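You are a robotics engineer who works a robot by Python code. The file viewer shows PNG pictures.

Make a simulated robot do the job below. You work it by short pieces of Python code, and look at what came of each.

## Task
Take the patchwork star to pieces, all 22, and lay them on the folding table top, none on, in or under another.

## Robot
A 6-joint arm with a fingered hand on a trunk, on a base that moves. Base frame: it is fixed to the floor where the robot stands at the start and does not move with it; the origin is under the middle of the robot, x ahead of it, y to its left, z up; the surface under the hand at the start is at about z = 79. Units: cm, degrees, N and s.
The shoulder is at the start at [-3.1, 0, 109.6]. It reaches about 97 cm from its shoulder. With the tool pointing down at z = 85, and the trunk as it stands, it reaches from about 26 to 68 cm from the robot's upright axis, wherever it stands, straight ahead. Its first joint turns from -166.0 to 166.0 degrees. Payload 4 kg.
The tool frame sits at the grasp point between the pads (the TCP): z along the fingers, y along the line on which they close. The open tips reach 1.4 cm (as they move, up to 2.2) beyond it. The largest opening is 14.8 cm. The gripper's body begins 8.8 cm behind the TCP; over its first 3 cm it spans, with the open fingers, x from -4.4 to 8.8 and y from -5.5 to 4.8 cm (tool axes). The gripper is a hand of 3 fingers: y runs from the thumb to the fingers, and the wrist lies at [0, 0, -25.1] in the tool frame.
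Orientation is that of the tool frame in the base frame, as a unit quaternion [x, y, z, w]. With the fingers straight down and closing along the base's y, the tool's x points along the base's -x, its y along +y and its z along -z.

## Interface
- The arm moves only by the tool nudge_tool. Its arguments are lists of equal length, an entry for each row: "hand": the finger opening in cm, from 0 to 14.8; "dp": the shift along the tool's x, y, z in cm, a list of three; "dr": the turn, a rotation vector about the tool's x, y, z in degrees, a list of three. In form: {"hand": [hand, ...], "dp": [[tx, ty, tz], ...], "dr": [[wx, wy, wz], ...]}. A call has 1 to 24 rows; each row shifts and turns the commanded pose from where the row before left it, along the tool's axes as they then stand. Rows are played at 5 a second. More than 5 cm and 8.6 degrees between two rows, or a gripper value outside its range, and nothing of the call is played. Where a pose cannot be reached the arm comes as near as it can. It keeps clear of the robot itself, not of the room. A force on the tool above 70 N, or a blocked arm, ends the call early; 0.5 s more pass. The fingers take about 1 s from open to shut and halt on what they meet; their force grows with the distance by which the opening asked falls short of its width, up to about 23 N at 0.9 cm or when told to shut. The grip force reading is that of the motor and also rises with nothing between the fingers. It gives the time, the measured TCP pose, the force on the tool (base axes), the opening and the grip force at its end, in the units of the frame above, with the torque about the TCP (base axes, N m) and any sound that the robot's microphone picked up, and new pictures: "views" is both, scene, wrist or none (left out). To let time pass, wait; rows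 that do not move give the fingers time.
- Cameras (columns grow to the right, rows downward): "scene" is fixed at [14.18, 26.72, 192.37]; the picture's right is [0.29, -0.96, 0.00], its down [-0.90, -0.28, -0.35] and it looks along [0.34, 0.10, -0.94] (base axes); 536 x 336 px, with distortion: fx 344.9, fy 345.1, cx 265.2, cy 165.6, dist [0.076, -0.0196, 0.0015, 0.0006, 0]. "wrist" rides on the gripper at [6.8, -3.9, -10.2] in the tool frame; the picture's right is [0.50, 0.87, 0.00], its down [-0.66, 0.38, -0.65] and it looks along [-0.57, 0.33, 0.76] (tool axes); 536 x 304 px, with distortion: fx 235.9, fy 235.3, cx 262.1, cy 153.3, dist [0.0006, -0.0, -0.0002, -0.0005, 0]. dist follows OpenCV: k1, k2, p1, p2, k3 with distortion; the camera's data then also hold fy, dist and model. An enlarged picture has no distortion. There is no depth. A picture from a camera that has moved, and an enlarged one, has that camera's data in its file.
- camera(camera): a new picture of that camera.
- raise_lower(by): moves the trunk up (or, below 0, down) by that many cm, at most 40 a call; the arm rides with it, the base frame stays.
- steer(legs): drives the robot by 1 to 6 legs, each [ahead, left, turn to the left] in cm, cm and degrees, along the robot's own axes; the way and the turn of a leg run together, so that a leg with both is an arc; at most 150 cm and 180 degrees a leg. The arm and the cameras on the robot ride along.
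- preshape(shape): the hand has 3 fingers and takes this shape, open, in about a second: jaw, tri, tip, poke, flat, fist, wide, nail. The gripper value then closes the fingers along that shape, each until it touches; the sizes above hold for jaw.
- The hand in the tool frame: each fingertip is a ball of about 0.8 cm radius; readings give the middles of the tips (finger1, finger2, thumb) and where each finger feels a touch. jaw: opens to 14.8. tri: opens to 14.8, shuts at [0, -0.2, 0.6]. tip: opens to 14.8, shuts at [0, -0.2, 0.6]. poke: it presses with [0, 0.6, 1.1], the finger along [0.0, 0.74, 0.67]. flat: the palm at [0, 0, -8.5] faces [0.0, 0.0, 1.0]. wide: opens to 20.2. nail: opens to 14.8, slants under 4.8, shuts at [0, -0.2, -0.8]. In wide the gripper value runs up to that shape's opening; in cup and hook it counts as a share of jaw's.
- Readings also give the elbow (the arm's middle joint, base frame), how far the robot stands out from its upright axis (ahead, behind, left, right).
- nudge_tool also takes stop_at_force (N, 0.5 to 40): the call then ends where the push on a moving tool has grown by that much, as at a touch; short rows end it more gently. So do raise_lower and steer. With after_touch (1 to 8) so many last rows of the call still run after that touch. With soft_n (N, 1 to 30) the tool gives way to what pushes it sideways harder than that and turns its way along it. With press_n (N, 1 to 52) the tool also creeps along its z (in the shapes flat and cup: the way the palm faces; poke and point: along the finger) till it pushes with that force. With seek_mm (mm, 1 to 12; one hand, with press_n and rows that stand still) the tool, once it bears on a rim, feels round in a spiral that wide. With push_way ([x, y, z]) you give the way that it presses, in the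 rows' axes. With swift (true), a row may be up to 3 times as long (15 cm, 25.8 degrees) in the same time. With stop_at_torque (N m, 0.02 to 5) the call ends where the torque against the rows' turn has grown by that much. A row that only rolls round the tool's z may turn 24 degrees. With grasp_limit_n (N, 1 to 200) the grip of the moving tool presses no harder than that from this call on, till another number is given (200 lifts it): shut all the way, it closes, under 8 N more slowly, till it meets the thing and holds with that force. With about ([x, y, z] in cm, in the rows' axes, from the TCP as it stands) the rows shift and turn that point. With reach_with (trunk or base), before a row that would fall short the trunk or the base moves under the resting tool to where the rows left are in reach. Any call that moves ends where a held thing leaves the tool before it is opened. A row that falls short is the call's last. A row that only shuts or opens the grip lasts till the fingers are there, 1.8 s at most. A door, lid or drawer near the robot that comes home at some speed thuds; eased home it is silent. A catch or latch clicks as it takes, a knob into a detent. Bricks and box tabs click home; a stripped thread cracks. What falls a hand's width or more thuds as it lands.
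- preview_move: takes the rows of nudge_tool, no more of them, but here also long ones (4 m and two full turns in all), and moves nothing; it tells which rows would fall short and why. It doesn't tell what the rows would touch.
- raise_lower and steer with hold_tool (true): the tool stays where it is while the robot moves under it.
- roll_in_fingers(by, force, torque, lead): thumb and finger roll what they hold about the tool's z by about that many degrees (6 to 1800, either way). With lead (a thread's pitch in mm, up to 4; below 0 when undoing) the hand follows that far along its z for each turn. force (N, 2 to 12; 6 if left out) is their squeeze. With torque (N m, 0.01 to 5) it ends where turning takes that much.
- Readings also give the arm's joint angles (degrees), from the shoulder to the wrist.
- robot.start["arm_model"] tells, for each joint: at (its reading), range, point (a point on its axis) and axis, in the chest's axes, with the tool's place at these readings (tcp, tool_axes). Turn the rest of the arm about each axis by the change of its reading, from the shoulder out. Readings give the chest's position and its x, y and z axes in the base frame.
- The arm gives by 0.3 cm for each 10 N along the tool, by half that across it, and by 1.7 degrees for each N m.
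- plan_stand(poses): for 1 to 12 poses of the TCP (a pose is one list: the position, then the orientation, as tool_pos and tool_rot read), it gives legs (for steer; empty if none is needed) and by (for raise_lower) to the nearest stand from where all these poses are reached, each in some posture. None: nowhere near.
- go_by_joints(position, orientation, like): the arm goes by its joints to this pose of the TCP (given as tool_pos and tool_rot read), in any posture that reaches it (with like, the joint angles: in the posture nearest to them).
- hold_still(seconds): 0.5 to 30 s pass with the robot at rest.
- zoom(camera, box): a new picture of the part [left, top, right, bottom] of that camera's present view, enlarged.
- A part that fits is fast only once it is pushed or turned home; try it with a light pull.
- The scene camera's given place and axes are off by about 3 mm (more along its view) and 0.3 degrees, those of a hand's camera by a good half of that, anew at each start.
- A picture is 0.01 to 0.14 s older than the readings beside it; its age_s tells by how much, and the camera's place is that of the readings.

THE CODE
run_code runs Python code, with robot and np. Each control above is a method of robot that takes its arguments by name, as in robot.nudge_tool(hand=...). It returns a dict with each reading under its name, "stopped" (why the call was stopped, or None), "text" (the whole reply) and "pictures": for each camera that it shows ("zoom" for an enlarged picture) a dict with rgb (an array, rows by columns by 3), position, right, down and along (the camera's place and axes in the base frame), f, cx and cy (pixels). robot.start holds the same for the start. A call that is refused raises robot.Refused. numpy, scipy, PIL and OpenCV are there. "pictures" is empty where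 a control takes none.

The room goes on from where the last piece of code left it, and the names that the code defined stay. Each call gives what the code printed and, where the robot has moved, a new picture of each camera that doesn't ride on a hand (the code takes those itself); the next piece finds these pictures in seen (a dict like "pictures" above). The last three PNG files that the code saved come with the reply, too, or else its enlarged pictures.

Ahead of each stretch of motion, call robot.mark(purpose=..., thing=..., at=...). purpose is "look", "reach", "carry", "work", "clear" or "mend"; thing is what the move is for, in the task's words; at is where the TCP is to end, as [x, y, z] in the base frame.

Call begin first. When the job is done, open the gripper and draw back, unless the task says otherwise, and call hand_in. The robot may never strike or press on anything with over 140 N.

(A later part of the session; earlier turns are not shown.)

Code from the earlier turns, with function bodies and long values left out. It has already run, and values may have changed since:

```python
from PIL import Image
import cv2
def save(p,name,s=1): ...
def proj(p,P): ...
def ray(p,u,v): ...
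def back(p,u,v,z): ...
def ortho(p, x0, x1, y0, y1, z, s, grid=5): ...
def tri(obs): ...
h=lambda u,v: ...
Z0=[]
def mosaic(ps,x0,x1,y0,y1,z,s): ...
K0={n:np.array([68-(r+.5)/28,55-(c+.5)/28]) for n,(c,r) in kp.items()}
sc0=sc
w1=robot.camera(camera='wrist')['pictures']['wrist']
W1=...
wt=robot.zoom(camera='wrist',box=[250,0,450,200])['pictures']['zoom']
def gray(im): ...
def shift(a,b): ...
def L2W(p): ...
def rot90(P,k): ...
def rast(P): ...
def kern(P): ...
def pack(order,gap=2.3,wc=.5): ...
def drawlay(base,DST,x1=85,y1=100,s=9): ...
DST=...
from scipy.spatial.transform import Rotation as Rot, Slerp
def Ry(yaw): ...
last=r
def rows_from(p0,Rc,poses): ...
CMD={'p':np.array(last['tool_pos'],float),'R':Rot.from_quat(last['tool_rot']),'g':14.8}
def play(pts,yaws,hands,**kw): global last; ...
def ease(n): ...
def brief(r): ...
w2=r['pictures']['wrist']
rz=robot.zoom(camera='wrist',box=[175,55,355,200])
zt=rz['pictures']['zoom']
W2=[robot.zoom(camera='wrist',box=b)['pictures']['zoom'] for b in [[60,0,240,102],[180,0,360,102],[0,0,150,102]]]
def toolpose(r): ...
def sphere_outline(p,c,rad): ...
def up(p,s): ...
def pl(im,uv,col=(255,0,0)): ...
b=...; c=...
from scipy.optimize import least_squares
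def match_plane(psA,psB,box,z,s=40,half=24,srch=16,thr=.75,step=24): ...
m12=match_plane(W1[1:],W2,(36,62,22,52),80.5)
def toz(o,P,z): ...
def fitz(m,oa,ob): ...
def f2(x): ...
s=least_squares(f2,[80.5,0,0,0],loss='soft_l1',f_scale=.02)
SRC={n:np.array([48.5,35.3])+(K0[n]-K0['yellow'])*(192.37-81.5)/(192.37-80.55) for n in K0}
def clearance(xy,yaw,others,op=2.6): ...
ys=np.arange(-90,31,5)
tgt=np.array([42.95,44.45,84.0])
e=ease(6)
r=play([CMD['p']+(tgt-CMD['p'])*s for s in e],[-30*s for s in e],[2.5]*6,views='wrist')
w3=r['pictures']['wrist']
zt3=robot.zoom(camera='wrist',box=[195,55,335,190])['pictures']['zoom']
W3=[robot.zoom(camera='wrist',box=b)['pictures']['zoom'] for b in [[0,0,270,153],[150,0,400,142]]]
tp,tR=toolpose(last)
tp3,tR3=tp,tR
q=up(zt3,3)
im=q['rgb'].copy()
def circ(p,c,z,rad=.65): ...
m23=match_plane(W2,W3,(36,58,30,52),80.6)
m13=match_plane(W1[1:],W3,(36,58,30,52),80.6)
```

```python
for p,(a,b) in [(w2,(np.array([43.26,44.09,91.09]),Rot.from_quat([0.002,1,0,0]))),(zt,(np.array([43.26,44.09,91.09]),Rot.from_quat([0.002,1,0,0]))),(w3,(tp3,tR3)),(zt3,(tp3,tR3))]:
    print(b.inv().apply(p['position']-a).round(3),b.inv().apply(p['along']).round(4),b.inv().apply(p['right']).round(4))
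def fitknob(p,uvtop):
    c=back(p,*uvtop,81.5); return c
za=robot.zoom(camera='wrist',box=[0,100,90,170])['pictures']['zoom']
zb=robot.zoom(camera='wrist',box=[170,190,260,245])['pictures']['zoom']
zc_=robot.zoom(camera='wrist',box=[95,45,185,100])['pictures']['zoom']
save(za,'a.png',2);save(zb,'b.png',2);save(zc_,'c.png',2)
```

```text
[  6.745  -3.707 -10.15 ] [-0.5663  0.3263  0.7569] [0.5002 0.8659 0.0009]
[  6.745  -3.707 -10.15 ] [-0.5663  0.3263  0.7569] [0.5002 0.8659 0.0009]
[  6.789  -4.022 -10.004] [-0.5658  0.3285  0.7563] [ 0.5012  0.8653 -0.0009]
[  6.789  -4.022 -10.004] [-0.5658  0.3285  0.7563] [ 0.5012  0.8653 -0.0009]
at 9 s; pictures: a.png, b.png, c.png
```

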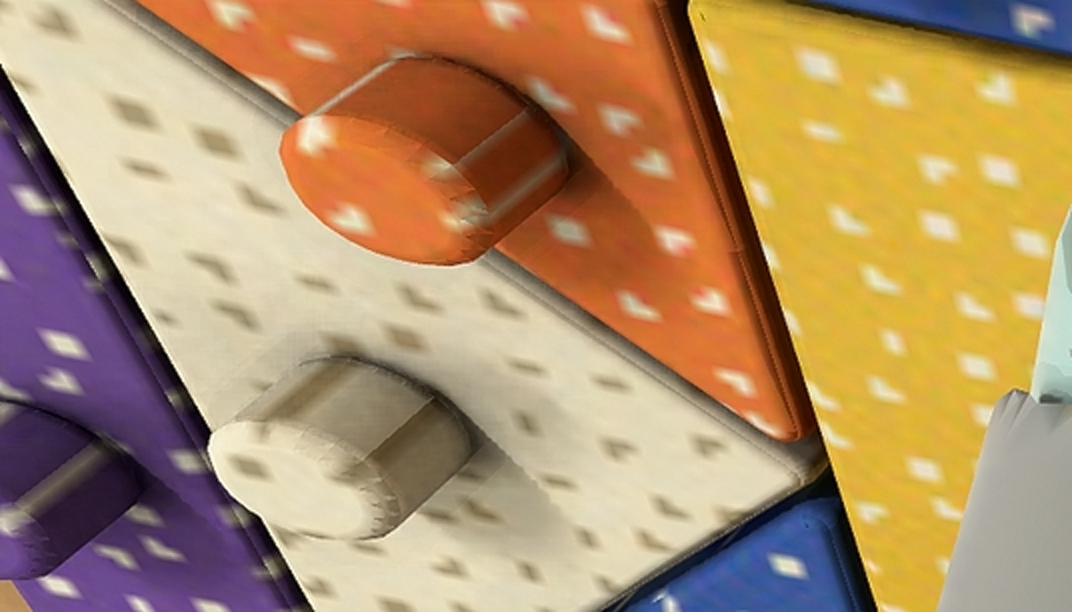

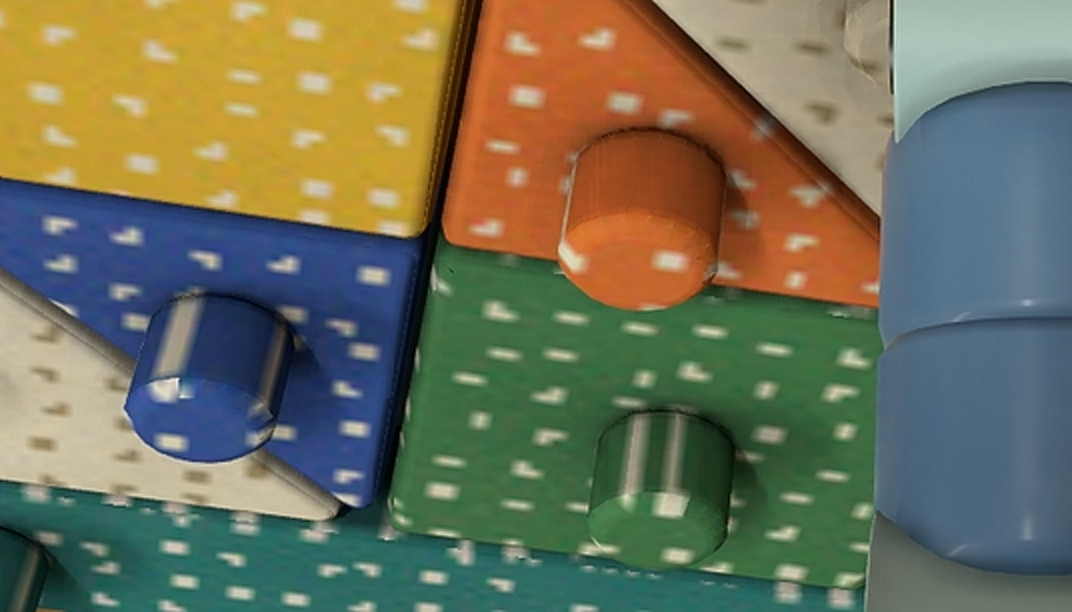

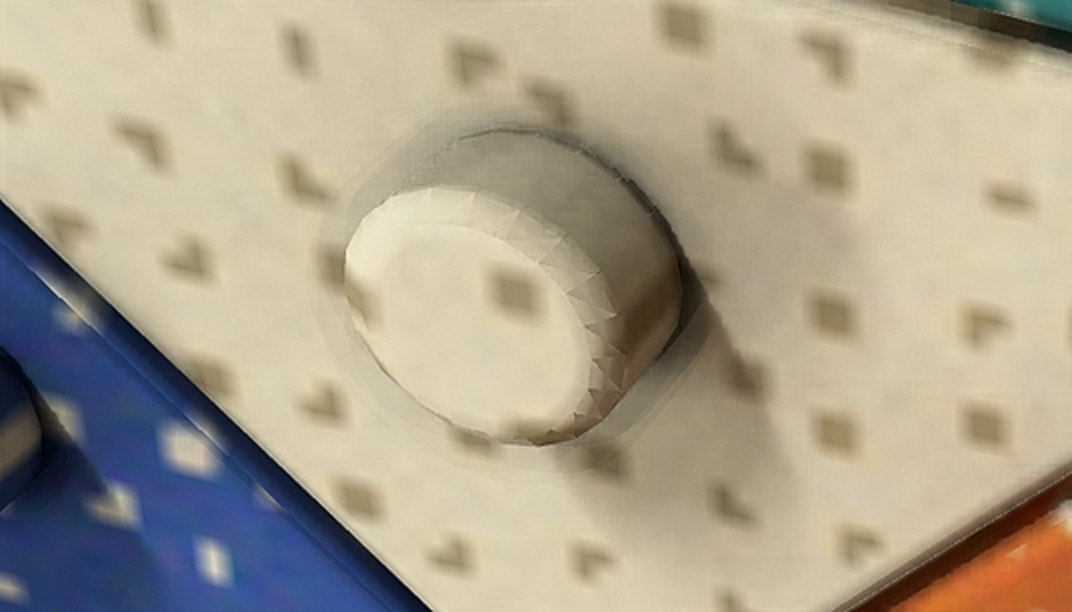

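```python
def height(p,base,tops):
    B=back(p,*h(*base),80.62); out=[]
    for t in tops:
        d=ray(p,*h(*t)); o=p['position']; s=((B-o)[:2]@d[:2])/(d[:2]@d[:2]); out.append(round(o[2]+s*d[2]-80.62,3))
    return out
print(height(zb,(648,128),[(641,213)]),height(zb,(665,410),[(660,492)]),height(za,(530,110),[(455,165)]),height(za,(440,395),[(368,458)]))
# camera in tool frame (mean of readings)
CAMP=np.array([6.78,-3.91,-10.16]); CAMR=np.array([.5,.866,0]); CAMA=np.array([-.5660,.3268,.7569]); CAMD=np.cross(CAMA,CAMR)
def intool(p):
    q=dict(p); q.update(position=CAMP,right=CAMR,along=CAMA,down=CAMD); return q
qt=intool(up(zt3,3)); print({k:v for k,v in qt.items() if k!='rgb'})
def backt(p,u,v,z):
    d=ray(p,u,v); return p['position']+d*(z-p['position'][2])/d[2]
# finger axis from the picture: far finger's middle, mid between the near tips
print('far tip',backt(qt,776,735,.6)@CAMR,'near mid',backt(qt,780,410,.6)@CAMR)
print('knob (tool)',backt(qt,803,418,84.0-81.55))
im=qt['rgb'].copy()
for t in last['fingertips']: pl(im,sphere_outline(qt,np.array(t),.8))
Image.fromarray(im).save('a.png')
```

```text
[np.float64(0.835)] [np.float64(0.831)] [np.float64(0.769)] [np.float64(0.805)]
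{'position': array([  6.78,  -3.91, -10.16]), 'right': array([0.5  , 0.866, 0.   ]), 'down': array([-0.6554754,  0.37845  , -0.653556 ]), 'along': array([-0.566 ,  0.3268,  0.7569]), 'f': 1601.6999999999998, 'cx': 784.9000000000001, 'cy': 669.7, 'age_s': 0.013}
far tip -0.07780083152090685 near mid -0.03409756716224474
knob (tool) [0.07095614 0.15514658 2.45      ]
at 9 s; pictures: a.png
```

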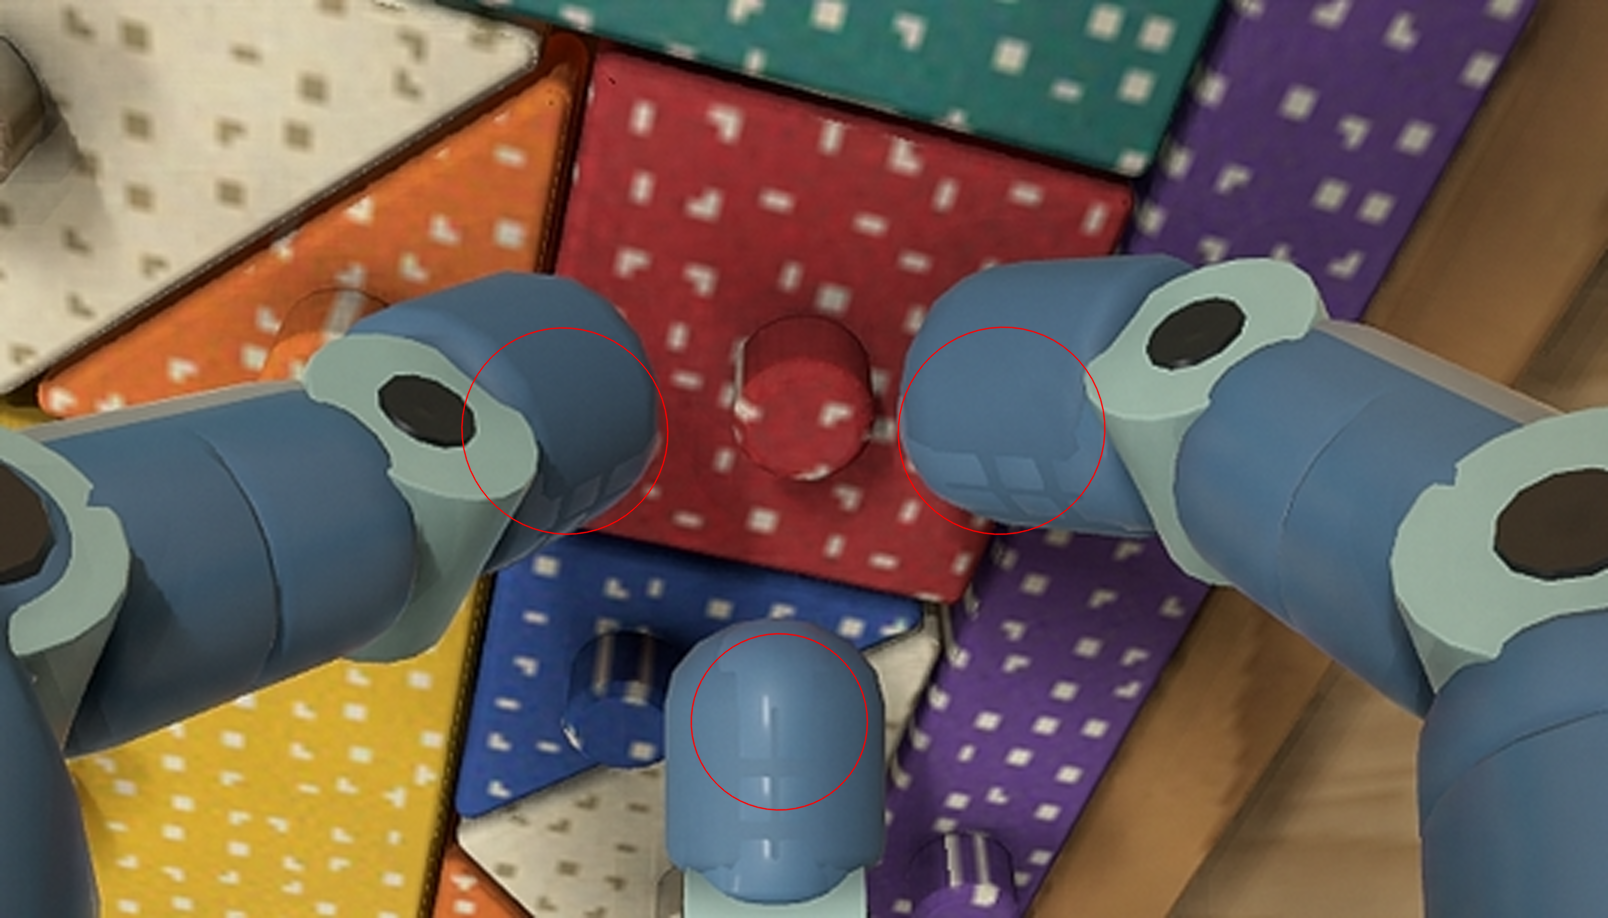

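```python
xy=np.array([42.96,44.66])
zs=[83.4,82.8,82.45,82.3,82.2,82.1,82.0,81.9,81.8,81.7,81.6]
pts=[np.array([*xy,z]) for z in zs]
r=play(pts,[-30]*len(zs),[2.5]*len(zs),stop_at_force=2.0,views='wrist')
print(r['text'])
zt4=robot.zoom(camera='wrist',box=[195,75,335,190])['pictures']['zoom']
qt=intool(up(zt4,2)); im=qt['rgb'].copy()
pl(im,circ(qt,(0,0),1.4),(0,255,255)); pl(im,circ(qt,(0,0),1.4-.82),(0,255,0))
Image.fromarray(im).save('a.png'); print(zt4['position'])
```

```text
t: 10.6
tool_pos: [43.07, 44.51, 82.51]
tool_rot: [0.258, 0.966, 0.002, 0.001]
ft_force: [-0.6, 0.1, 2.4]
wrist_torque: [0.01, 0.0, -0.01]
grip_width: 2.6
grasp_force: 0.0
shape: tip
fingertips: [[1.75, 0.94, 0.55], [-1.86, 0.99, 0.49], [0.02, -2.0, 0.59]]
touch: [[1.69, 0.82, 1.57], -, -]
joint angles: [-2.6, 32.6, 0.0, 107.0, -0.5, 31.3, -57.3]
elbow: [21.59, 43.56, 134.95]
joints allow a turn about the tool's z of: [230.0, -110.0]
trunk travel left (down, up): [-24.8, 6.9]
robot x, y, heading: [-2.57, 42.61, -0.1]
stands out: [52.1, 29.4, 39.7, 26.0]
chest position: [-8.94, 42.46, 110.1]
chest axes: [[0.9878, -0.003, -0.1557], [0.003, 1.0, 0.0], [0.1557, -0.0005, 0.9878]]
stopped in row 5: the force on the tool changed by as much as was asked; the commanded pose now lies on the row's line, as far along as the tool got
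[35.02 44.48 92.67]
at 11 s; pictures: scene, a.png
```

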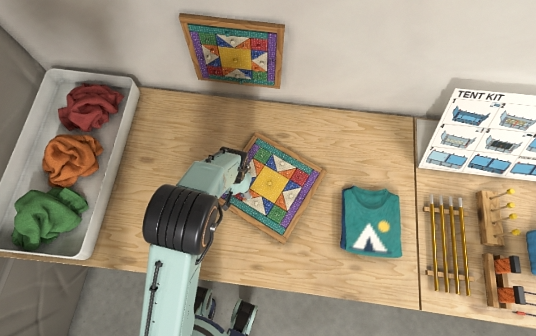

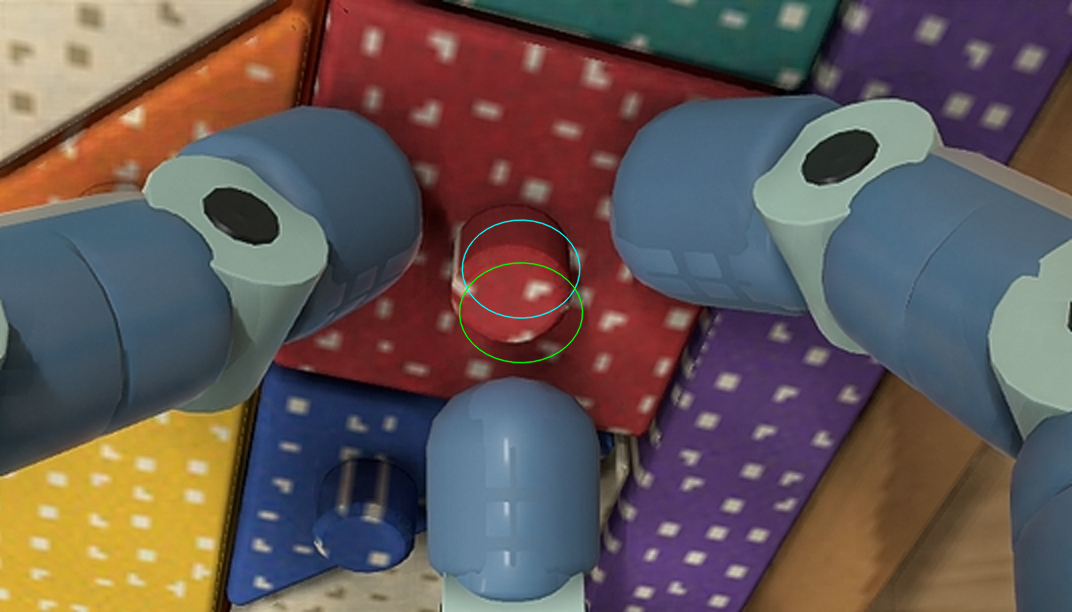

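```python
CMD['p']=np.array([42.96,44.66,82.42]); CMD['R']=Ry(-30)
r=play([CMD['p'].copy()],[-30],[0],grasp_limit_n=8,views='wrist')
print(r['text'])
zt5=robot.zoom(camera='wrist',box=[195,75,335,190])['pictures']['zoom']
save(zt5,'a.png',2)
```

```text
t: 11.9
tool_pos: [43.08, 44.51, 82.5]
tool_rot: [0.258, 0.966, 0.002, 0.001]
ft_force: [0.2, 1.0, 0.8]
mean force: [-0.56, 0.51, 2.18]
wrist_torque: [-0.02, 0.0, 0.01]
grip_width: 1.03
grasp_force: 5.3
shape: tip
fingertips: [[0.99, 0.53, 0.64], [-1.03, 0.51, 0.48], [0.02, -1.35, 0.45]]
touch: [[0.52, 0.21, 0.88], [-0.47, 0.34, 0.61], [0.03, -0.8, 0.6]]
joint angles: [-2.6, 32.6, 0.0, 107.0, -0.5, 31.3, -57.3]
elbow: [21.59, 43.56, 134.95]
joints allow a turn about the tool's z of: [230.0, -110.0]
trunk travel left (down, up): [-24.8, 6.9]
robot x, y, heading: [-2.57, 42.61, -0.1]
stands out: [51.4, 29.4, 39.7, 26.0]
chest position: [-8.93, 42.46, 110.1]
chest axes: [[0.9878, -0.003, -0.1558], [0.0031, 1.0, 0.0], [0.1558, -0.0005, 0.9878]]
at 12 s; pictures: scene, a.png
```

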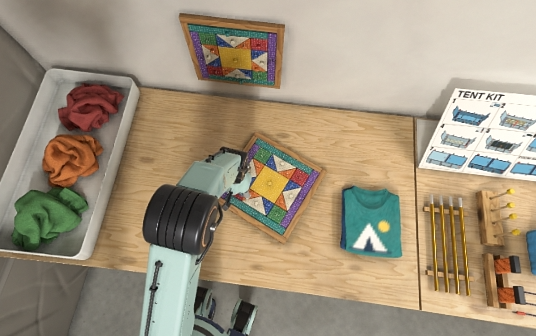

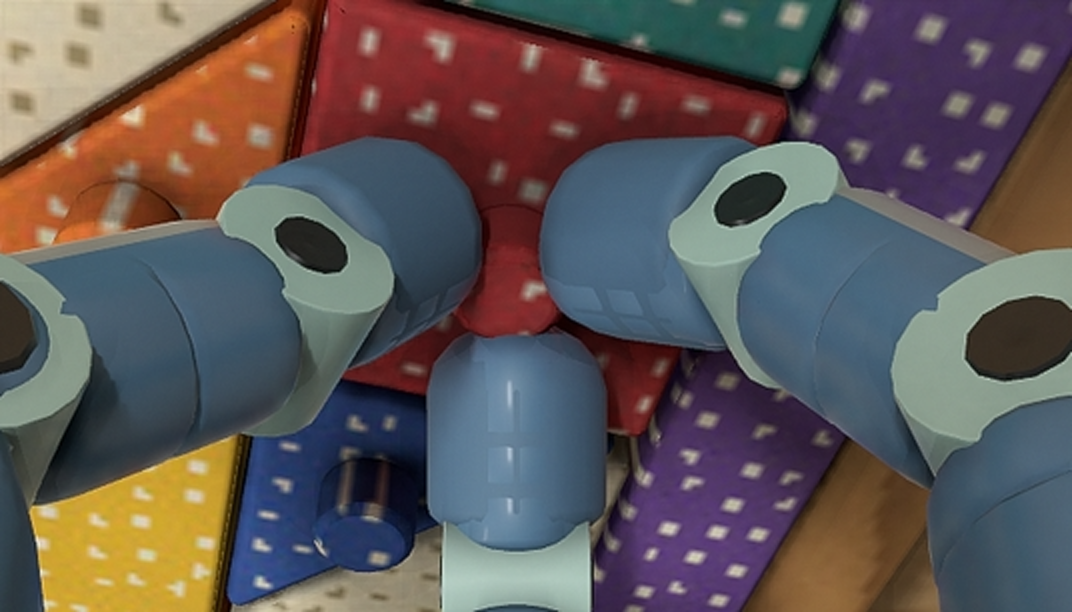

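```python
robot.mark(purpose='carry',thing='red square patch',at=[*DST['redBL'].round(1),81.3])
zs=[82.7,83.3,84.1,85.0,86.0,86.6]
r=play([np.array([42.96,44.66,z]) for z in zs],[-30]*len(zs),[0]*len(zs),views='wrist')
print(r['text'])
w6=r['pictures']['wrist']; save(w6,'w.png',2)
zt6=robot.zoom(camera='wrist',box=[195,75,335,190])['pictures']['zoom']
save(zt6,'a.png',2)
```

```text
t: 13.5
tool_pos: [42.92, 44.55, 86.67]
tool_rot: [0.258, 0.966, 0.002, 0.002]
ft_force: [-0.5, -1.3, 0.3]
wrist_torque: [-0.01, 0.0, 0.0]
grip_width: 1.0
grasp_force: 5.1
shape: tip
fingertips: [[0.99, 0.53, 0.64], [-1.03, 0.51, 0.48], [-0.05, -1.2, 0.59]]
touch: [[0.56, 0.29, 0.73], [-0.48, 0.32, 0.6], [0.02, -0.68, 0.66]]
joint angles: [-2.7, 27.8, 0.0, 107.1, -0.5, 36.0, -57.2]
elbow: [19.42, 43.35, 137.38]
joints allow a turn about the tool's z of: [230.0, -110.0]
trunk travel left (down, up): [-24.8, 6.9]
robot x, y, heading: [-2.57, 42.61, -0.1]
stands out: [51.5, 29.4, 39.7, 26.0]
chest position: [-8.93, 42.47, 110.1]
chest axes: [[0.9878, -0.003, -0.1558], [0.0031, 1.0, 0.0], [0.1558, -0.0004, 0.9878]]
at 14 s; pictures: scene, w.png, a.png
```

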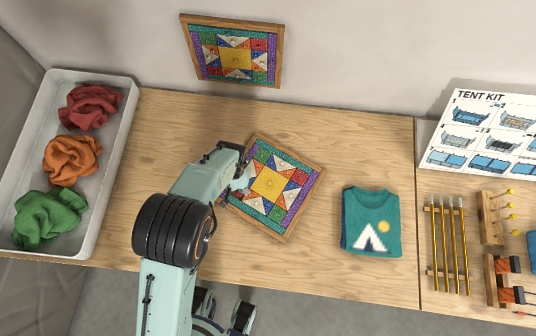

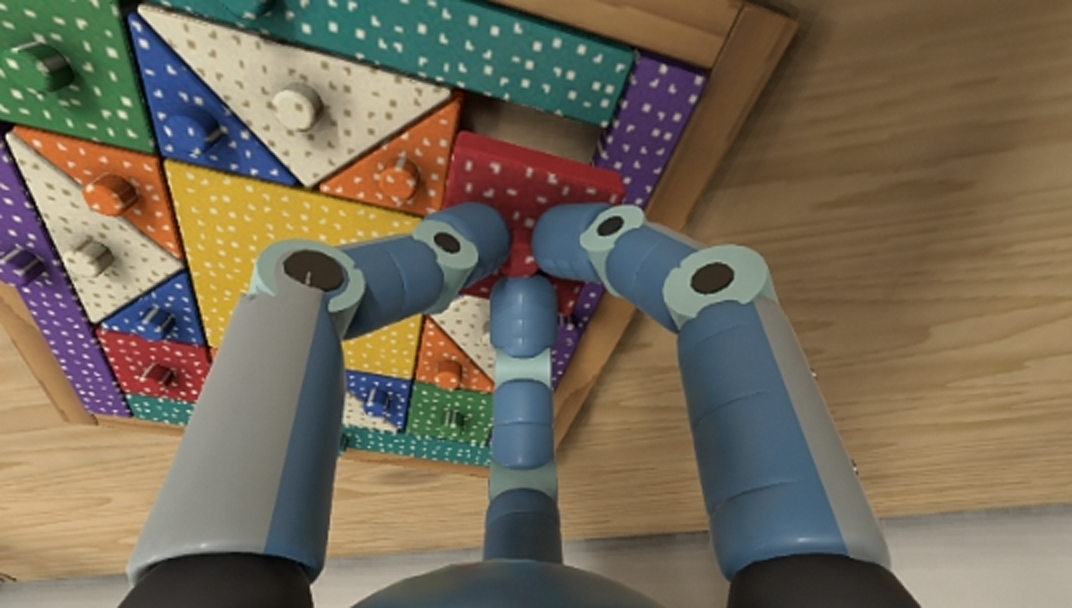

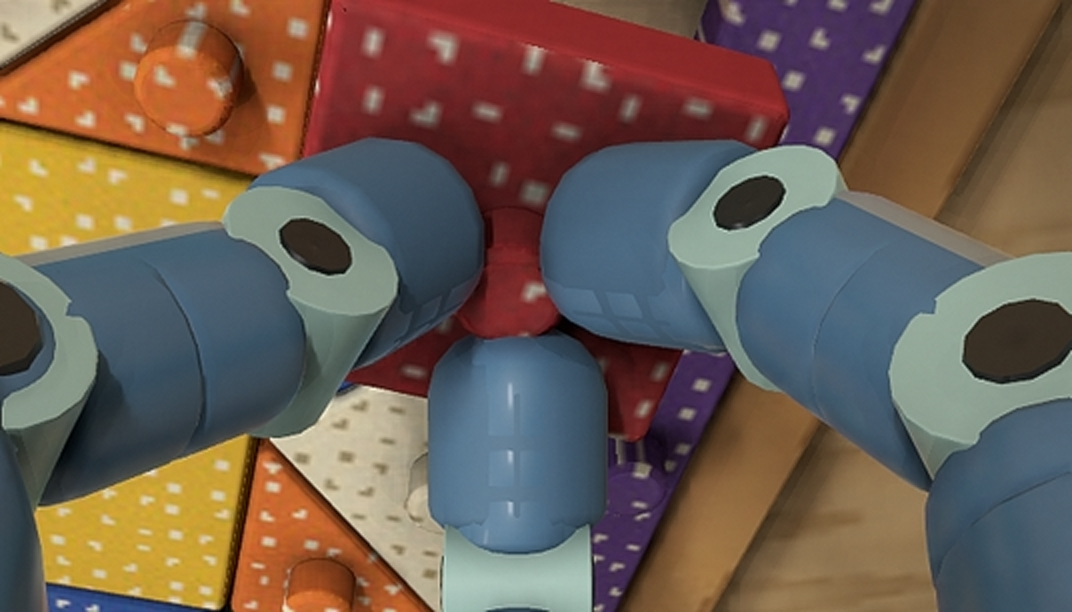

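```python
qt=intool(up(zt6,2))
T=backt(qt,783,112,1.35)
d=ray(qt,770,60);o=qt['position']; s=((T-o)[:2]@d[:2])/(d[:2]@d[:2]); print('thick',(o+s*d)[2]-1.35,T,o+s*d)
W6=[robot.zoom(camera='wrist',box=b)['pictures']['zoom'] for b in [[380,0,536,200],[0,0,250,142]]]
mt=match_plane([w2],[w6],(36,56,54,68),78.4,s=20,half=30,srch=12,thr=.7,step=12); print(len(mt),fitz(mt,w2['position'],w6['position']))
mt=match_plane([wt],[w2],(36,62,54,76),78.4,s=20,half=30,srch=12,thr=.7,step=12); print(len(mt),fitz(mt,w1['position'],w2['position']))
mt=match_plane([wt],W6[:1],(36,62,54,76),78.4,s=20,half=30,srch=12,thr=.7,step=12); print(len(mt),fitz(mt,w1['position'],W6[0]['position']))
mt=match_plane(W1[1:],W6[1:],(36,58,25,52),80.6); print(len(mt),fitz(mt,w1['position'],W6[0]['position']))
```

```text
thick 1.1516085428140435 [2.99131021 1.31177658 1.35      ] [3.02754585 1.33768754 2.50160854]
42 (array([ 7.9247e+01, -7.0000e-02,  4.7000e-02]), np.float64(0.014))
418 (array([78.587,  0.114,  0.201]), np.float64(0.0116))
399 (array([78.843,  0.11 ,  0.184]), np.float64(0.0138))
165 (array([8.0886e+01, 2.1000e-02, 1.2100e-01]), np.float64(0.0151))
at 14 s; pictures: 083_zoom.png, 084_zoom.png
```

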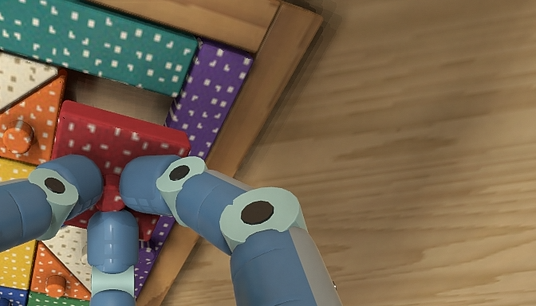

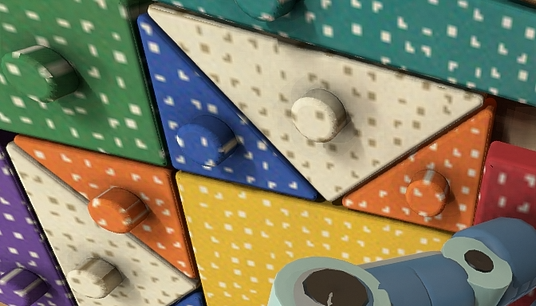

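```python
d=DST['redBL']; a=CMD['p'].copy(); e=ease(7)
zs=[86.6,86.6,86.6,86.4,86.0,85.2,84.0]
pts=[np.array([*(a[:2]+(d-a[:2])*s),z]) for s,z in zip(e,zs)]+[np.array([*d,83.0]),np.array([*d,82.4])]
r=play(pts,[-30]*len(pts),[0]*len(pts)); brief(r)
zs=list(np.arange(82.2,80.9,-.12))
r=play([np.array([*d,z]) for z in zs],[-30]*len(zs),[0]*len(zs),stop_at_force=2.0,views='wrist')
print(r['text']); print(zs)
save(r['pictures']['wrist'],'w.png',2); print(r['pictures']['wrist']['position'])
```

```text
t 15.8 pos [50.42, 61.48, 82.51] err [-0.08 -0.27  0.11] F [0.2, 0.2, -0.4] w 0.93 gf 7.8 stop None {'touch': [[0.55, 0.3, 0.59], [-0.56, 0.26, 0.61], [0.03, -0.73, 0.69]]}
t: 17.6
tool_pos: [50.54, 61.55, 81.92]
tool_rot: [0.258, 0.966, 0.002, 0.001]
ft_force: [0.5, -0.4, 0.1]
wrist_torque: [0.03, -0.01, 0.02]
grip_width: 0.94
grasp_force: 7.9
shape: tip
fingertips: [[0.93, 0.67, 0.64], [-0.99, 0.58, 0.51], [0.02, -1.23, 0.55]]
touch: [[0.51, 0.39, 0.59], [-0.64, 0.28, 0.63], [0.01, -0.69, 0.62]]
joint angles: [-19.1, 45.2, 0.0, 81.2, -4.1, 44.9, -38.6]
elbow: [25.06, 52.11, 128.82]
joints allow a turn about the tool's z of: [210.0, -130.0]
trunk travel left (down, up): [-24.8, 6.9]
robot x, y, heading: [-2.57, 42.61, -0.1]
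stands out: [59.0, 29.4, 39.7, 26.0]
chest position: [-8.93, 42.46, 110.1]
chest axes: [[0.9878, -0.003, -0.1557], [0.003, 1.0, 0.0], [0.1557, -0.0005, 0.9878]]
stopped in row 7: the force on the tool changed by as much as was asked; the commanded pose now lies on the row's line, as far along as the tool got
[np.float64(82.2), np.float64(82.08), np.float64(81.96), np.float64(81.83999999999999), np.float64(81.71999999999998), np.float64(81.59999999999998), np.float64(81.47999999999998), np.float64(81.35999999999997), np.float64(81.23999999999997), np.float64(81.11999999999996), np.float64(80.99999999999996)]
[42.67 61.64 92.17]
at 18 s; pictures: scene, w.png
```

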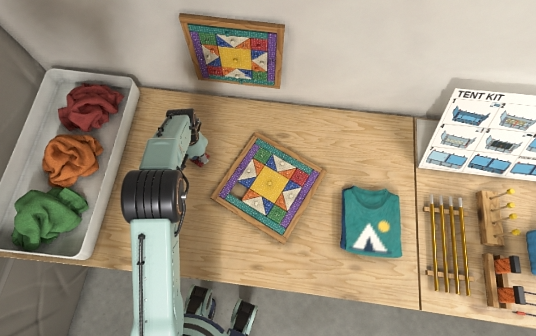

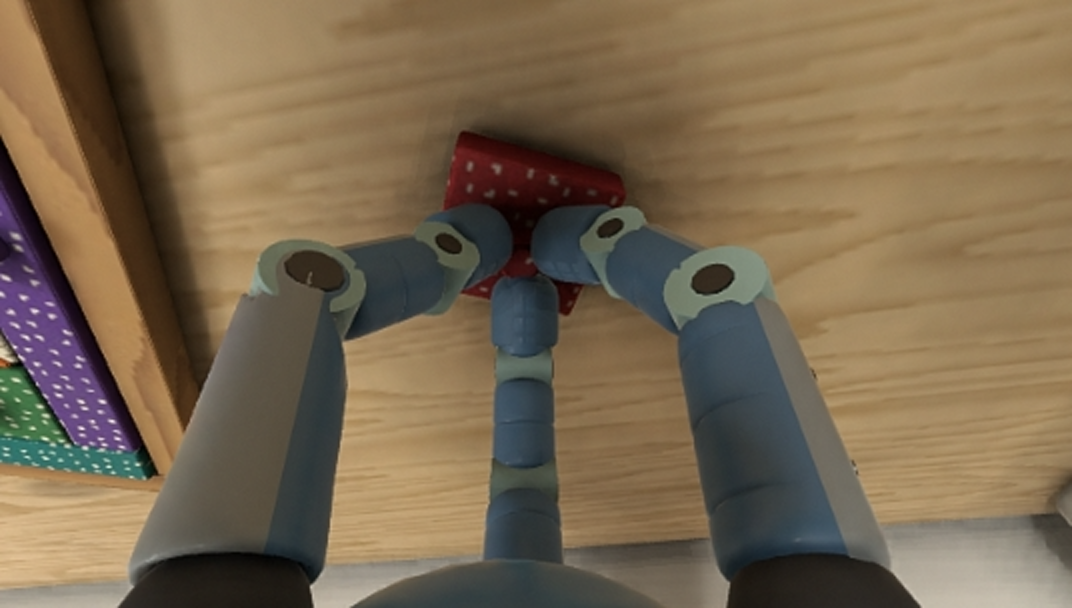

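```python
CMD['p']=np.array([*DST['redBL'],81.84]); CMD['R']=Ry(-30)
def simfit(A,B):
    a=A[:,0]+1j*A[:,1]; b=B[:,0]+1j*B[:,1]; w=np.ones(len(a),bool)
    for _ in range(5):
        M=np.stack([a,np.ones_like(a)],1); c=np.linalg.lstsq(M[w],b[w],rcond=None)[0]; e=abs(M@c-b); w=e<max(.04,2.5*np.median(e))
    return c,np.median(e)
cam=sc0['position']
KS={n:cam[:2]+(K0[n]-cam[:2])*(cam[2]-81.55)/(cam[2]-80.55) for n in K0}
ests={}
for nm,ps,z in [('w1',W1[1:],80.62),('w2',W2,80.62),('w3',W3,80.62),('w6',W6[1:],80.7)]:
    Zs=[dict(p,position=p['position']+[0,-.6,0]) for p in Z0]
    m=match_plane(Zs,ps,(34,64,21,51),z,thr=.6,srch=20)
    c,e=simfit(m[:,0,:2]+[0,.6],m[:,1,:2]); 
    f=lambda P:np.array([(c[0]*(P[0]+1j*P[1])+c[1]).real,(c[0]*(P[0]+1j*P[1])+c[1]).imag])
    ests[nm]={n:f(KS[n]) for n in KS}
    print(nm,len(m),'scale',abs(c[0]).round(4),'rot',np.degrees(np.angle(c[0])).round(2),'res',e.round(3),ests[nm]['redBL'].round(2),ests[nm]['yellow'].round(2),ests[nm]['redTR'].round(2))
KN={n:np.mean([e[n]-e['redBL'] for e in ests.values()],0)+[42.93,44.58] for n in KS}
def clearance(xy,yaw,others,op=2.6):
    rt=op/2+.75; t=np.linspace(0,1,8); prof=np.stack([rt+1.75*t,1.0+1.6*t],1); m=9
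    for a in np.radians(np.array([-90,30,150])+yaw):
        P=xy+prof[:,:1]*[np.cos(a),np.sin(a)]
        for o in others:
            dh=np.maximum(np.linalg.norm(P-o,axis=1)-.65,0); dz=np.maximum(prof[:,1]-.95,0); m=min(m,(np.hypot(dh,dz)-1.0).min())
    return m
left=[n for n in KN if n!='redBL']; pos=DST['redBL']; PLAN=[]; yw=-30
while left:
    opts=[]
    for n in left:
        for y in range(-60,1,5):
            c=clearance(KN[n],y,[KN[k] for k in left if k!=n])
            if c>=.6: opts.append((np.linalg.norm(KN[n]-pos)+abs(y+30)*3,n,y,c))
    _,n,yw,c=min(opts); PLAN.append((n,yw)); left.remove(n); pos=DST[n]; print(n,yw,round(c,2),KN[n].round(2),DST[n].round(1))
```

```text
w1 1041 scale 0.9992 rot 0.01 res 0.022 [42.87 44.24] [48.15 35.08] [53.38 25.92]
w2 388 scale 1.0027 rot -0.08 res 0.011 [42.94 44.45] [48.21 35.25] [53.45 26.05]
w3 257 scale 1.0003 rot -0.01 res 0.015 [42.91 44.28] [48.18 35.11] [53.42 25.94]
w6 232 scale 1.0068 rot -0.07 res 0.024 [42.95 44.31] [48.25 35.08] [53.51 25.84]
whiteB -30 0.86 [40.16 37.52] [34.8 56.8]
orangeB -30 1.15 [42.64 40.36] [33.  69.5]
tealB -30 1.83 [37.   37.06] [29.  38.4]
yellow -30 2.55 [48.21 35.39] [55.2 71. ]
tealT -30 0.9 [59.53 33.75] [26.8 50. ]
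blueR -30 0.64 [49.77 28.12] [28.5 -2. ]
redTR -30 1.05 [53.45 26.2 ] [29.  13.2]
orangeT -30 1.17 [53.85 30.45] [27.5  4.8]
purpleL -40 0.6 [49.92 46.6 ] [55.4 53.7]
whiteL -30 0.87 [50.38 43.44] [38.5 75.2]
blueL -30 1.98 [46.76 42.7 ] [30.2 76.8]
blueT -45 0.62 [55.55 36.91] [48.8 79.8]
greenTL -30 1.84 [57.37 40.7 ] [59.  59.5]
orangeL -30 5.27 [53.18 40.99] [45.8 72. ]
whiteT -30 7.28 [56.3  33.25] [41.2 61.2]
orangeR -10 0.73 [43.28 29.82] [38.8 67.2]
greenBR -30 1.87 [39.05 30.11] [22.5 59.2]
blueB -30 5.23 [40.94 33.87] [17.8 67. ]
whiteR -40 0.73 [46.04 27.34] [27.5 66.2]
purpleR -30 9 [46.5  24.18] [32.9 19.2]
at 18 s; pictures: none, as the robot has not moved
```

```python
ZG=82.44; ZP=81.78; OP=2.5
NAME={'whi':'white triangle patch','ora':'orange triangle patch','blu':'blue triangle patch','red':'red square patch','gre':'green square patch','yel':'yellow centre patch','tea':'teal strip patch','pur':'purple strip patch'}
def prof(D):
    ramp=[.45,1.4,2.7,3.9,4.55]
    for N in range(3,30):
        v=np.array([min(ramp[min(i,4)],ramp[min(N-1-i,4)]) for i in range(N)])
        if v.sum()>=D: return np.cumsum(v)/v.sum()
def arc(a,b,ups,downs,H,k):
    a=np.array(a,float);b=np.array(b,float);D=np.linalg.norm(b[:2]-a[:2]); s=prof(D)
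    pts=[a+[0,0,u] for u in ups]; fr=[0]*len(ups)
    for t in s:
        z=min(H,a[2]+ups[-1]+k*np.sqrt(D*t),b[2]+downs[0]+k*np.sqrt(max(D*(1-t),0)))
        pts.append(np.array([*(a[:2]+(b[:2]-a[:2])*t),z])); fr.append(t)
    pts+=[b+[0,0,u] for u in downs[1:]]; fr+=[1]*(len(downs)-1)
    return pts,np.array(fr)
def play_long(pts,yaws,hands,**kw):
    assert len(pts)<=24,len(pts)
    assert np.linalg.norm(np.diff([CMD['p']]+list(pts),axis=0),axis=1).max()<4.99
    return play(pts,yaws,hands,**kw)
def look(tag='a',z=1.55):
    zt=robot.zoom(camera='wrist',box=[175,60,355,190])['pictures']['zoom']
    q=intool(up(zt,2)); im=q['rgb'].copy()
    c=KC
    pl(im,circ(q,c,z),(0,255,255)); pl(im,circ(q,c,z-.82),(0,255,0))
    return q,im
KC=np.array([0.03,-0.12])
def reach(n,yaw,dz=0):
    a=CMD['p'].copy(); y0=CMD['yaw']
    robot.mark(purpose='clear',thing=NAME[HELD[0][:3]],at=[round(float(v),1) for v in a+[0,0,1.7]])
    robot.mark(purpose='reach',thing=NAME[n[:3]],at=[*[round(float(v),1) for v in KN[n]],ZG])
    pts,fr=arc(a,[*KN[n],ZG+dz],[.6,1.7],[1.9,1.0,.35,0],86.2,1.3)
    r=play_long([a]+pts,[y0]+list(y0+(yaw-y0)*fr),[OP]*(len(pts)+1),views='wrist'); HELD[0]=n
    print('reach',n,end=' '); brief(r); return r
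HELD=['redBL']
q=intool(up(zt4,2)); print('ref knob in tool',backt(q,511,292,1.55-.82),backt(q,513,207,1.55))
KC=backt(q,511,292,1.55-.82)[:2]
r=reach('whiteB',-30)
q,im=look(); Image.fromarray(im).save('a.png'); print(r['text'])
```

```text
ref knob in tool [ 0.10189112 -0.17495721  0.73      ] [ 0.5779406  -0.42735948  1.55      ]
reach whiteB t 21.9 pos [40.07, 37.31, 82.59] err [-0.09 -0.21  0.15] F [0.9, 0.9, 2.9] w 2.44 gf 0.1 stop None {'touch': [[1.6, 1.12, 1.5], [-1.57, 0.86, 1.48], [0.12, -2.18, 1.46]]}
t: 21.9
tool_pos: [40.07, 37.31, 82.59]
tool_rot: [0.258, 0.966, 0.002, 0.001]
ft_force: [0.9, 0.9, 2.9]
wrist_torque: [0.0, 0.02, -0.02]
grip_width: 2.44
grasp_force: 0.1
shape: tip
fingertips: [[1.76, 1.08, 0.56], [-1.7, 1.06, 0.55], [-0.01, -1.91, 0.61]]
touch: [[1.6, 1.12, 1.5], [-1.57, 0.86, 1.48], [0.12, -2.18, 1.46]]
joint angles: [6.1, 30.2, 0.0, 112.6, 2.3, 28.1, -68.4]
elbow: [20.62, 39.78, 136.17]
joints allow a turn about the tool's z of: [240.0, -100.0]
trunk travel left (down, up): [-24.8, 6.9]
robot x, y, heading: [-2.57, 42.61, -0.1]
stands out: [49.1, 29.4, 39.7, 26.0]
chest position: [-8.93, 42.46, 110.11]
chest axes: [[0.9878, -0.003, -0.1557], [0.0031, 1.0, 0.0], [0.1557, -0.0005, 0.9878]]
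at 22 s; pictures: scene, a.png
```

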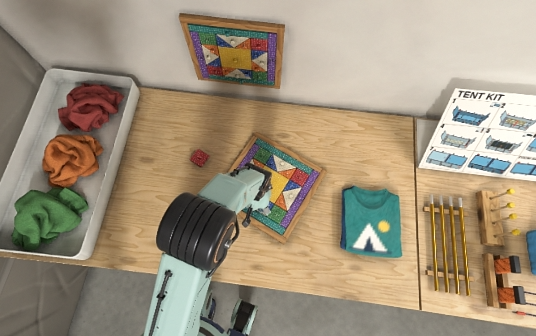

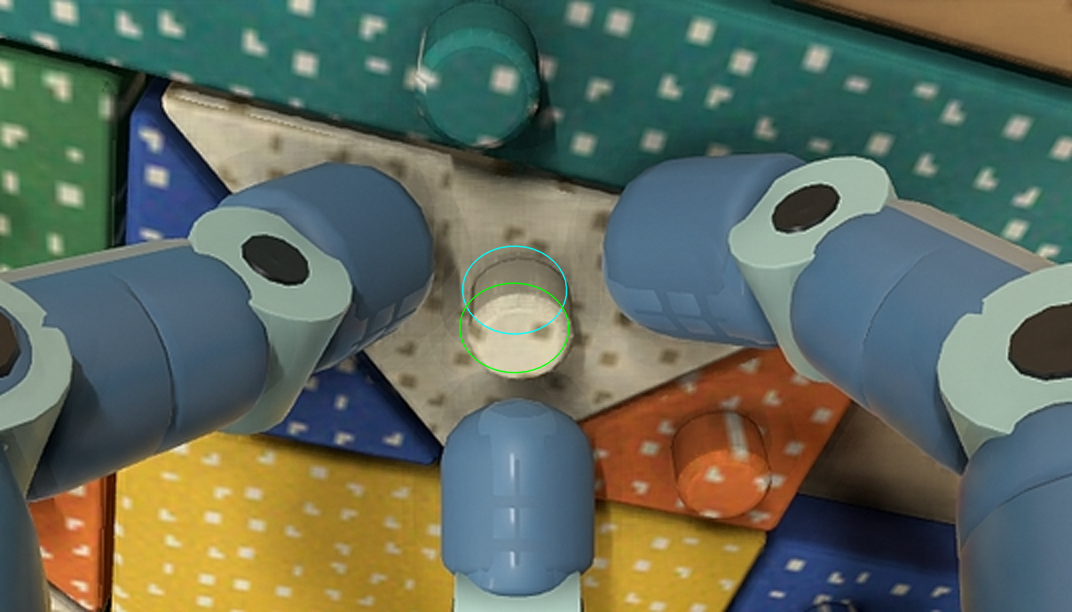

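```python
def grip(shift=(0,0,0)):
    p=CMD['p']+np.array(shift,float)
    if np.any(shift): r=play([p,p],[CMD['yaw']]*2,[OP,0],grasp_limit_n=8)
    else: r=play([p],[CMD['yaw']],[0],grasp_limit_n=8)
    print('grip',end=' '); brief(r)
    ok=.75<r['grip_width']<1.45 and r['stopped'] is None
    return ok
def carry(n,dz=0):
    robot.mark(purpose='carry',thing=NAME[n[:3]],at=[*[round(float(v),1) for v in DST[n]],ZP])
    pts,fr=arc(CMD['p'],[*DST[n],ZP+dz],[.35,1.1,2.1,3.1],[1.7,.85,.3,0],87.2,1.6)
    r=play_long(pts,[CMD['yaw']]*len(pts),[0]*len(pts),views='wrist')
    print('carry',n,end=' '); brief(r); return r
def release():
    robot.mark(purpose='clear',thing=NAME[HELD[0][:3]],at=[round(float(v),1) for v in CMD['p']])
    r=play([CMD['p'].copy()],[CMD['yaw']],[OP]); print('release',end=' '); brief(r); return r
def reach(n,yaw,dz=0):
    a=CMD['p'].copy(); y0=CMD['yaw']
    robot.mark(purpose='reach',thing=NAME[n[:3]],at=[*[round(float(v),1) for v in KN[n]],ZG])
    pts,fr=arc(a,[*KN[n],ZG+dz],[.6,1.7],[1.9,1.0,.35,0],86.2,1.3)
    r=play_long(pts,list(y0+(yaw-y0)*fr),[OP]*len(pts)); HELD[0]=n
    print('reach',n,end=' '); brief(r); return r
KC=np.array([0.04,-0.1])
if grip():
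    r=carry('whiteB'); save(r['pictures']['wrist'],'w.png',2)
```

```text
grip t 22.6 pos [40.11, 37.3, 82.63] err [-0.05 -0.22  0.19] F [1.4, -0.6, 4.5] w 0.89 gf 1.1 stop None {'touch': [[0.89, 0.35, 1.12], [-0.95, 0.46, 1.35], [0.12, -0.79, 0.89]]}
carry whiteB t 26.2 pos [34.64, 56.48, 81.89] err [-0.11 -0.27  0.11] F [0.3, 0.8, 0.5] w 1.01 gf 8.1 stop None {'touch': [[0.63, 0.37, 0.55], [-0.59, 0.33, 0.58], [-0.03, -0.62, 0.56]]}
at 26 s; pictures: scene, w.png
```

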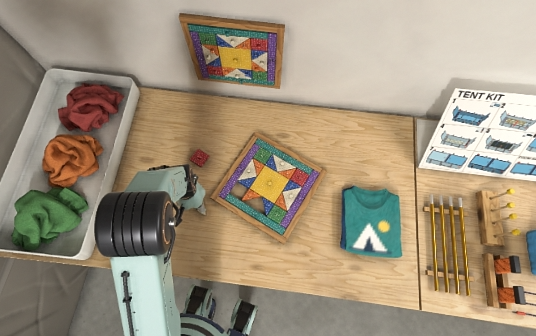

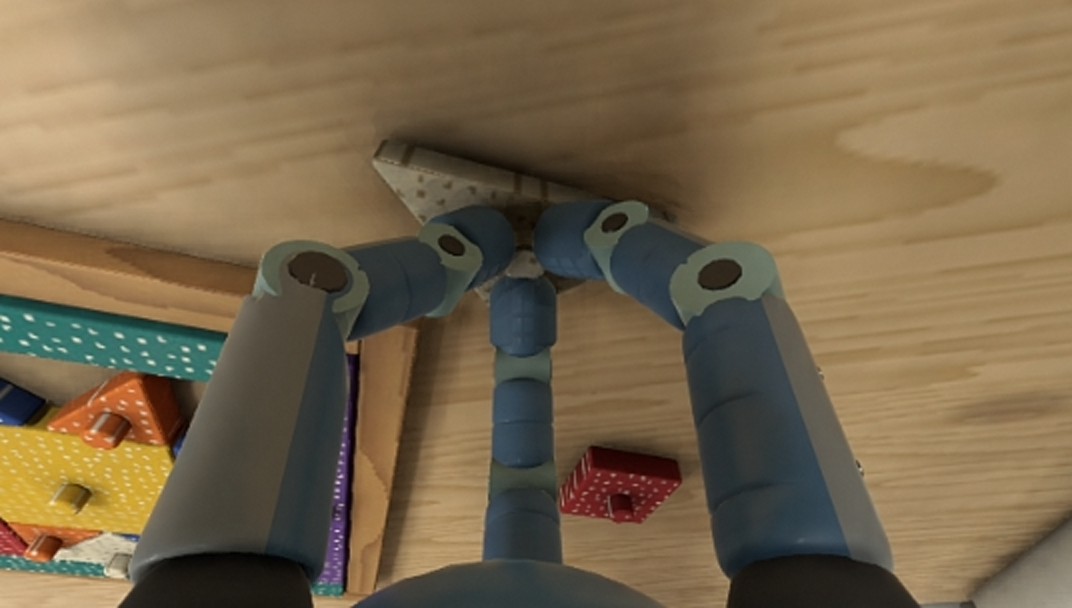

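```python
def scene_check(n,show=False):
    c=KS[n]; uv=proj(sc0,[*c,81.2])
    z=robot.zoom(camera='scene',box=[int(uv[0]-45),int(uv[1]-28),int(uv[0]+45),int(uv[1]+28)])['pictures']['zoom']
    box=(c[0]-3,c[0]+3,c[1]-3,c[1]+3); s=30
    A=mosaic(Z0,*box,81.55,s); B=mosaic([z],*box,81.55,s)
    hw=33; m=90
    Tm=A[m-hw:m+hw,m-hw:m+hw].astype(np.float32)
    res=cv2.matchTemplate(cv2.GaussianBlur(B.astype(np.float32),(0,0),1),cv2.GaussianBlur(Tm,(0,0),1),cv2.TM_CCOEFF_NORMED); _,mx,_,(j,i)=cv2.minMaxLoc(res)
    sh=-np.array([i-(m-hw),j-(m-hw)])/s
    print('check',n,'score %.2f'%mx,'shift',sh.round(2))
    Image.fromarray(np.hstack([A,B])).save('chk.png')
    return mx,sh
KN0={n:v.copy() for n,v in KN.items()}
def nxt(n,yaw):
    mx,sh=scene_check(n)
    if mx<.7 or np.linalg.norm(sh)>.6: print('NOT going'); return False
    KN[n]=KN0[n]+(sh if np.linalg.norm(sh)>.07 else 0)
    reach(n,yaw); q,im=look(); Image.fromarray(im).save('a.png'); return True
release(); nxt('orangeB',-30)
```

```text
release t 27.5 pos [34.61, 56.48, 81.91] err [-0.14 -0.27  0.13] F [0.0, 1.1, -0.5] w 2.58 gf 0.1 stop None {}
check orangeB score 0.98 shift [0. 0.]
reach orangeB t 30.6 pos [42.7, 40.26, 82.53] err [ 0.06 -0.1   0.09] F [0.8, 0.0, 1.7] w 2.48 gf 0.0 stop None {'touch': [[1.8, 0.73, 1.55], None, None]}
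at 31 s; pictures: scene, chk.png, a.png
```

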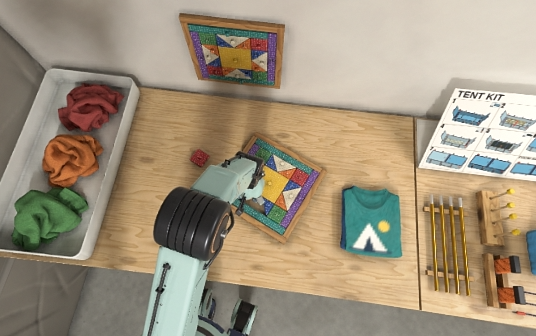

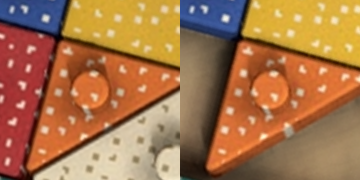

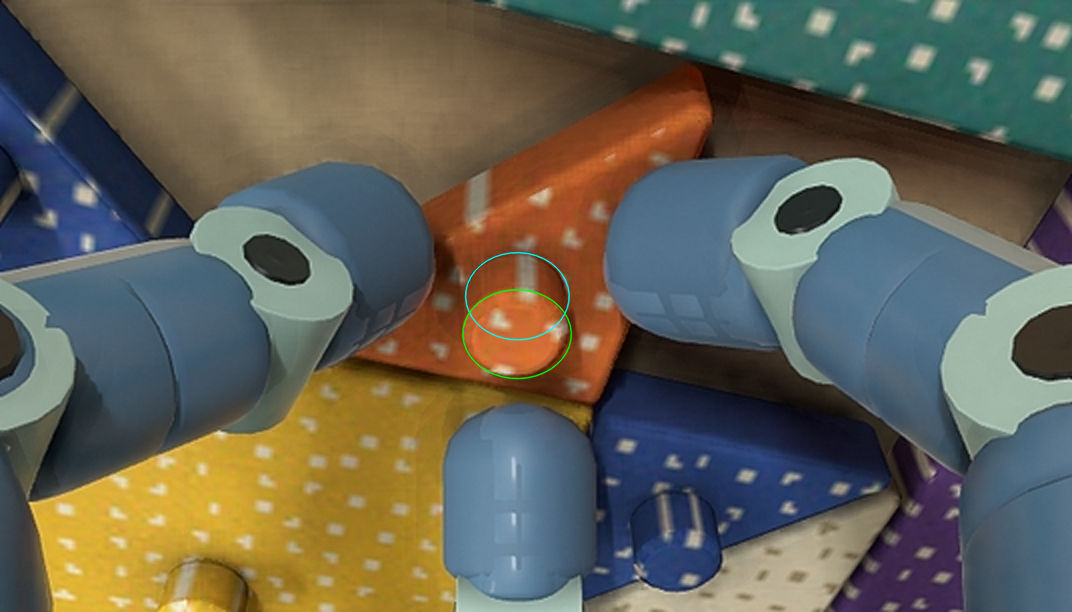

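```python
def step(n,nn,yaw,shift=(0,0,0)):
    assert HELD[0]==n
    if not grip(shift): print('bad grip'); return
    r=carry(n); save(r['pictures']['wrist'],'w.png',2)
    if r['stopped'] or r['grip_width']<.7: print('LOST?',r['text']); return
    release()
    if nn: return nxt(nn,yaw)
step('orangeB','tealB',-30)
```

```text
grip t 31.7 pos [42.7, 40.26, 82.55] err [ 0.06 -0.1   0.11] F [-0.3, -0.4, 1.6] w 0.8 gf 8.6 stop None {'touch': [[0.64, 0.44, 0.65], [-0.63, 0.38, 0.73], [-0.19, -0.93, 1.0]]}
carry orangeB t 36.0 pos [33.07, 69.27, 81.95] err [ 0.07 -0.23  0.17] F [0.7, 0.8, 1.2] w 0.81 gf 7.8 stop None {'touch': [[0.47, 0.5, 0.66], [-0.57, 0.55, 0.62], [0.03, -0.6, 0.72]]}
release t 37.1 pos [33.04, 69.25, 81.92] err [ 0.04 -0.25  0.14] F [1.4, -0.1, 1.3] w 2.66 gf 0.1 stop None {'touch': [[1.75, 0.74, 1.53], None, None]}
check tealB score 0.89 shift [0. 0.]
reach tealB t 40.8 pos [37.09, 36.83, 82.53] err [ 0.09 -0.23  0.09] F [0.0, 0.5, 3.8] w 2.5 gf 0.1 stop None {'touch': [[1.49, 1.46, 1.47], None, [-0.06, -2.28, 1.47]]}
at 41 s; pictures: scene, w.png, chk.png, a.png
```

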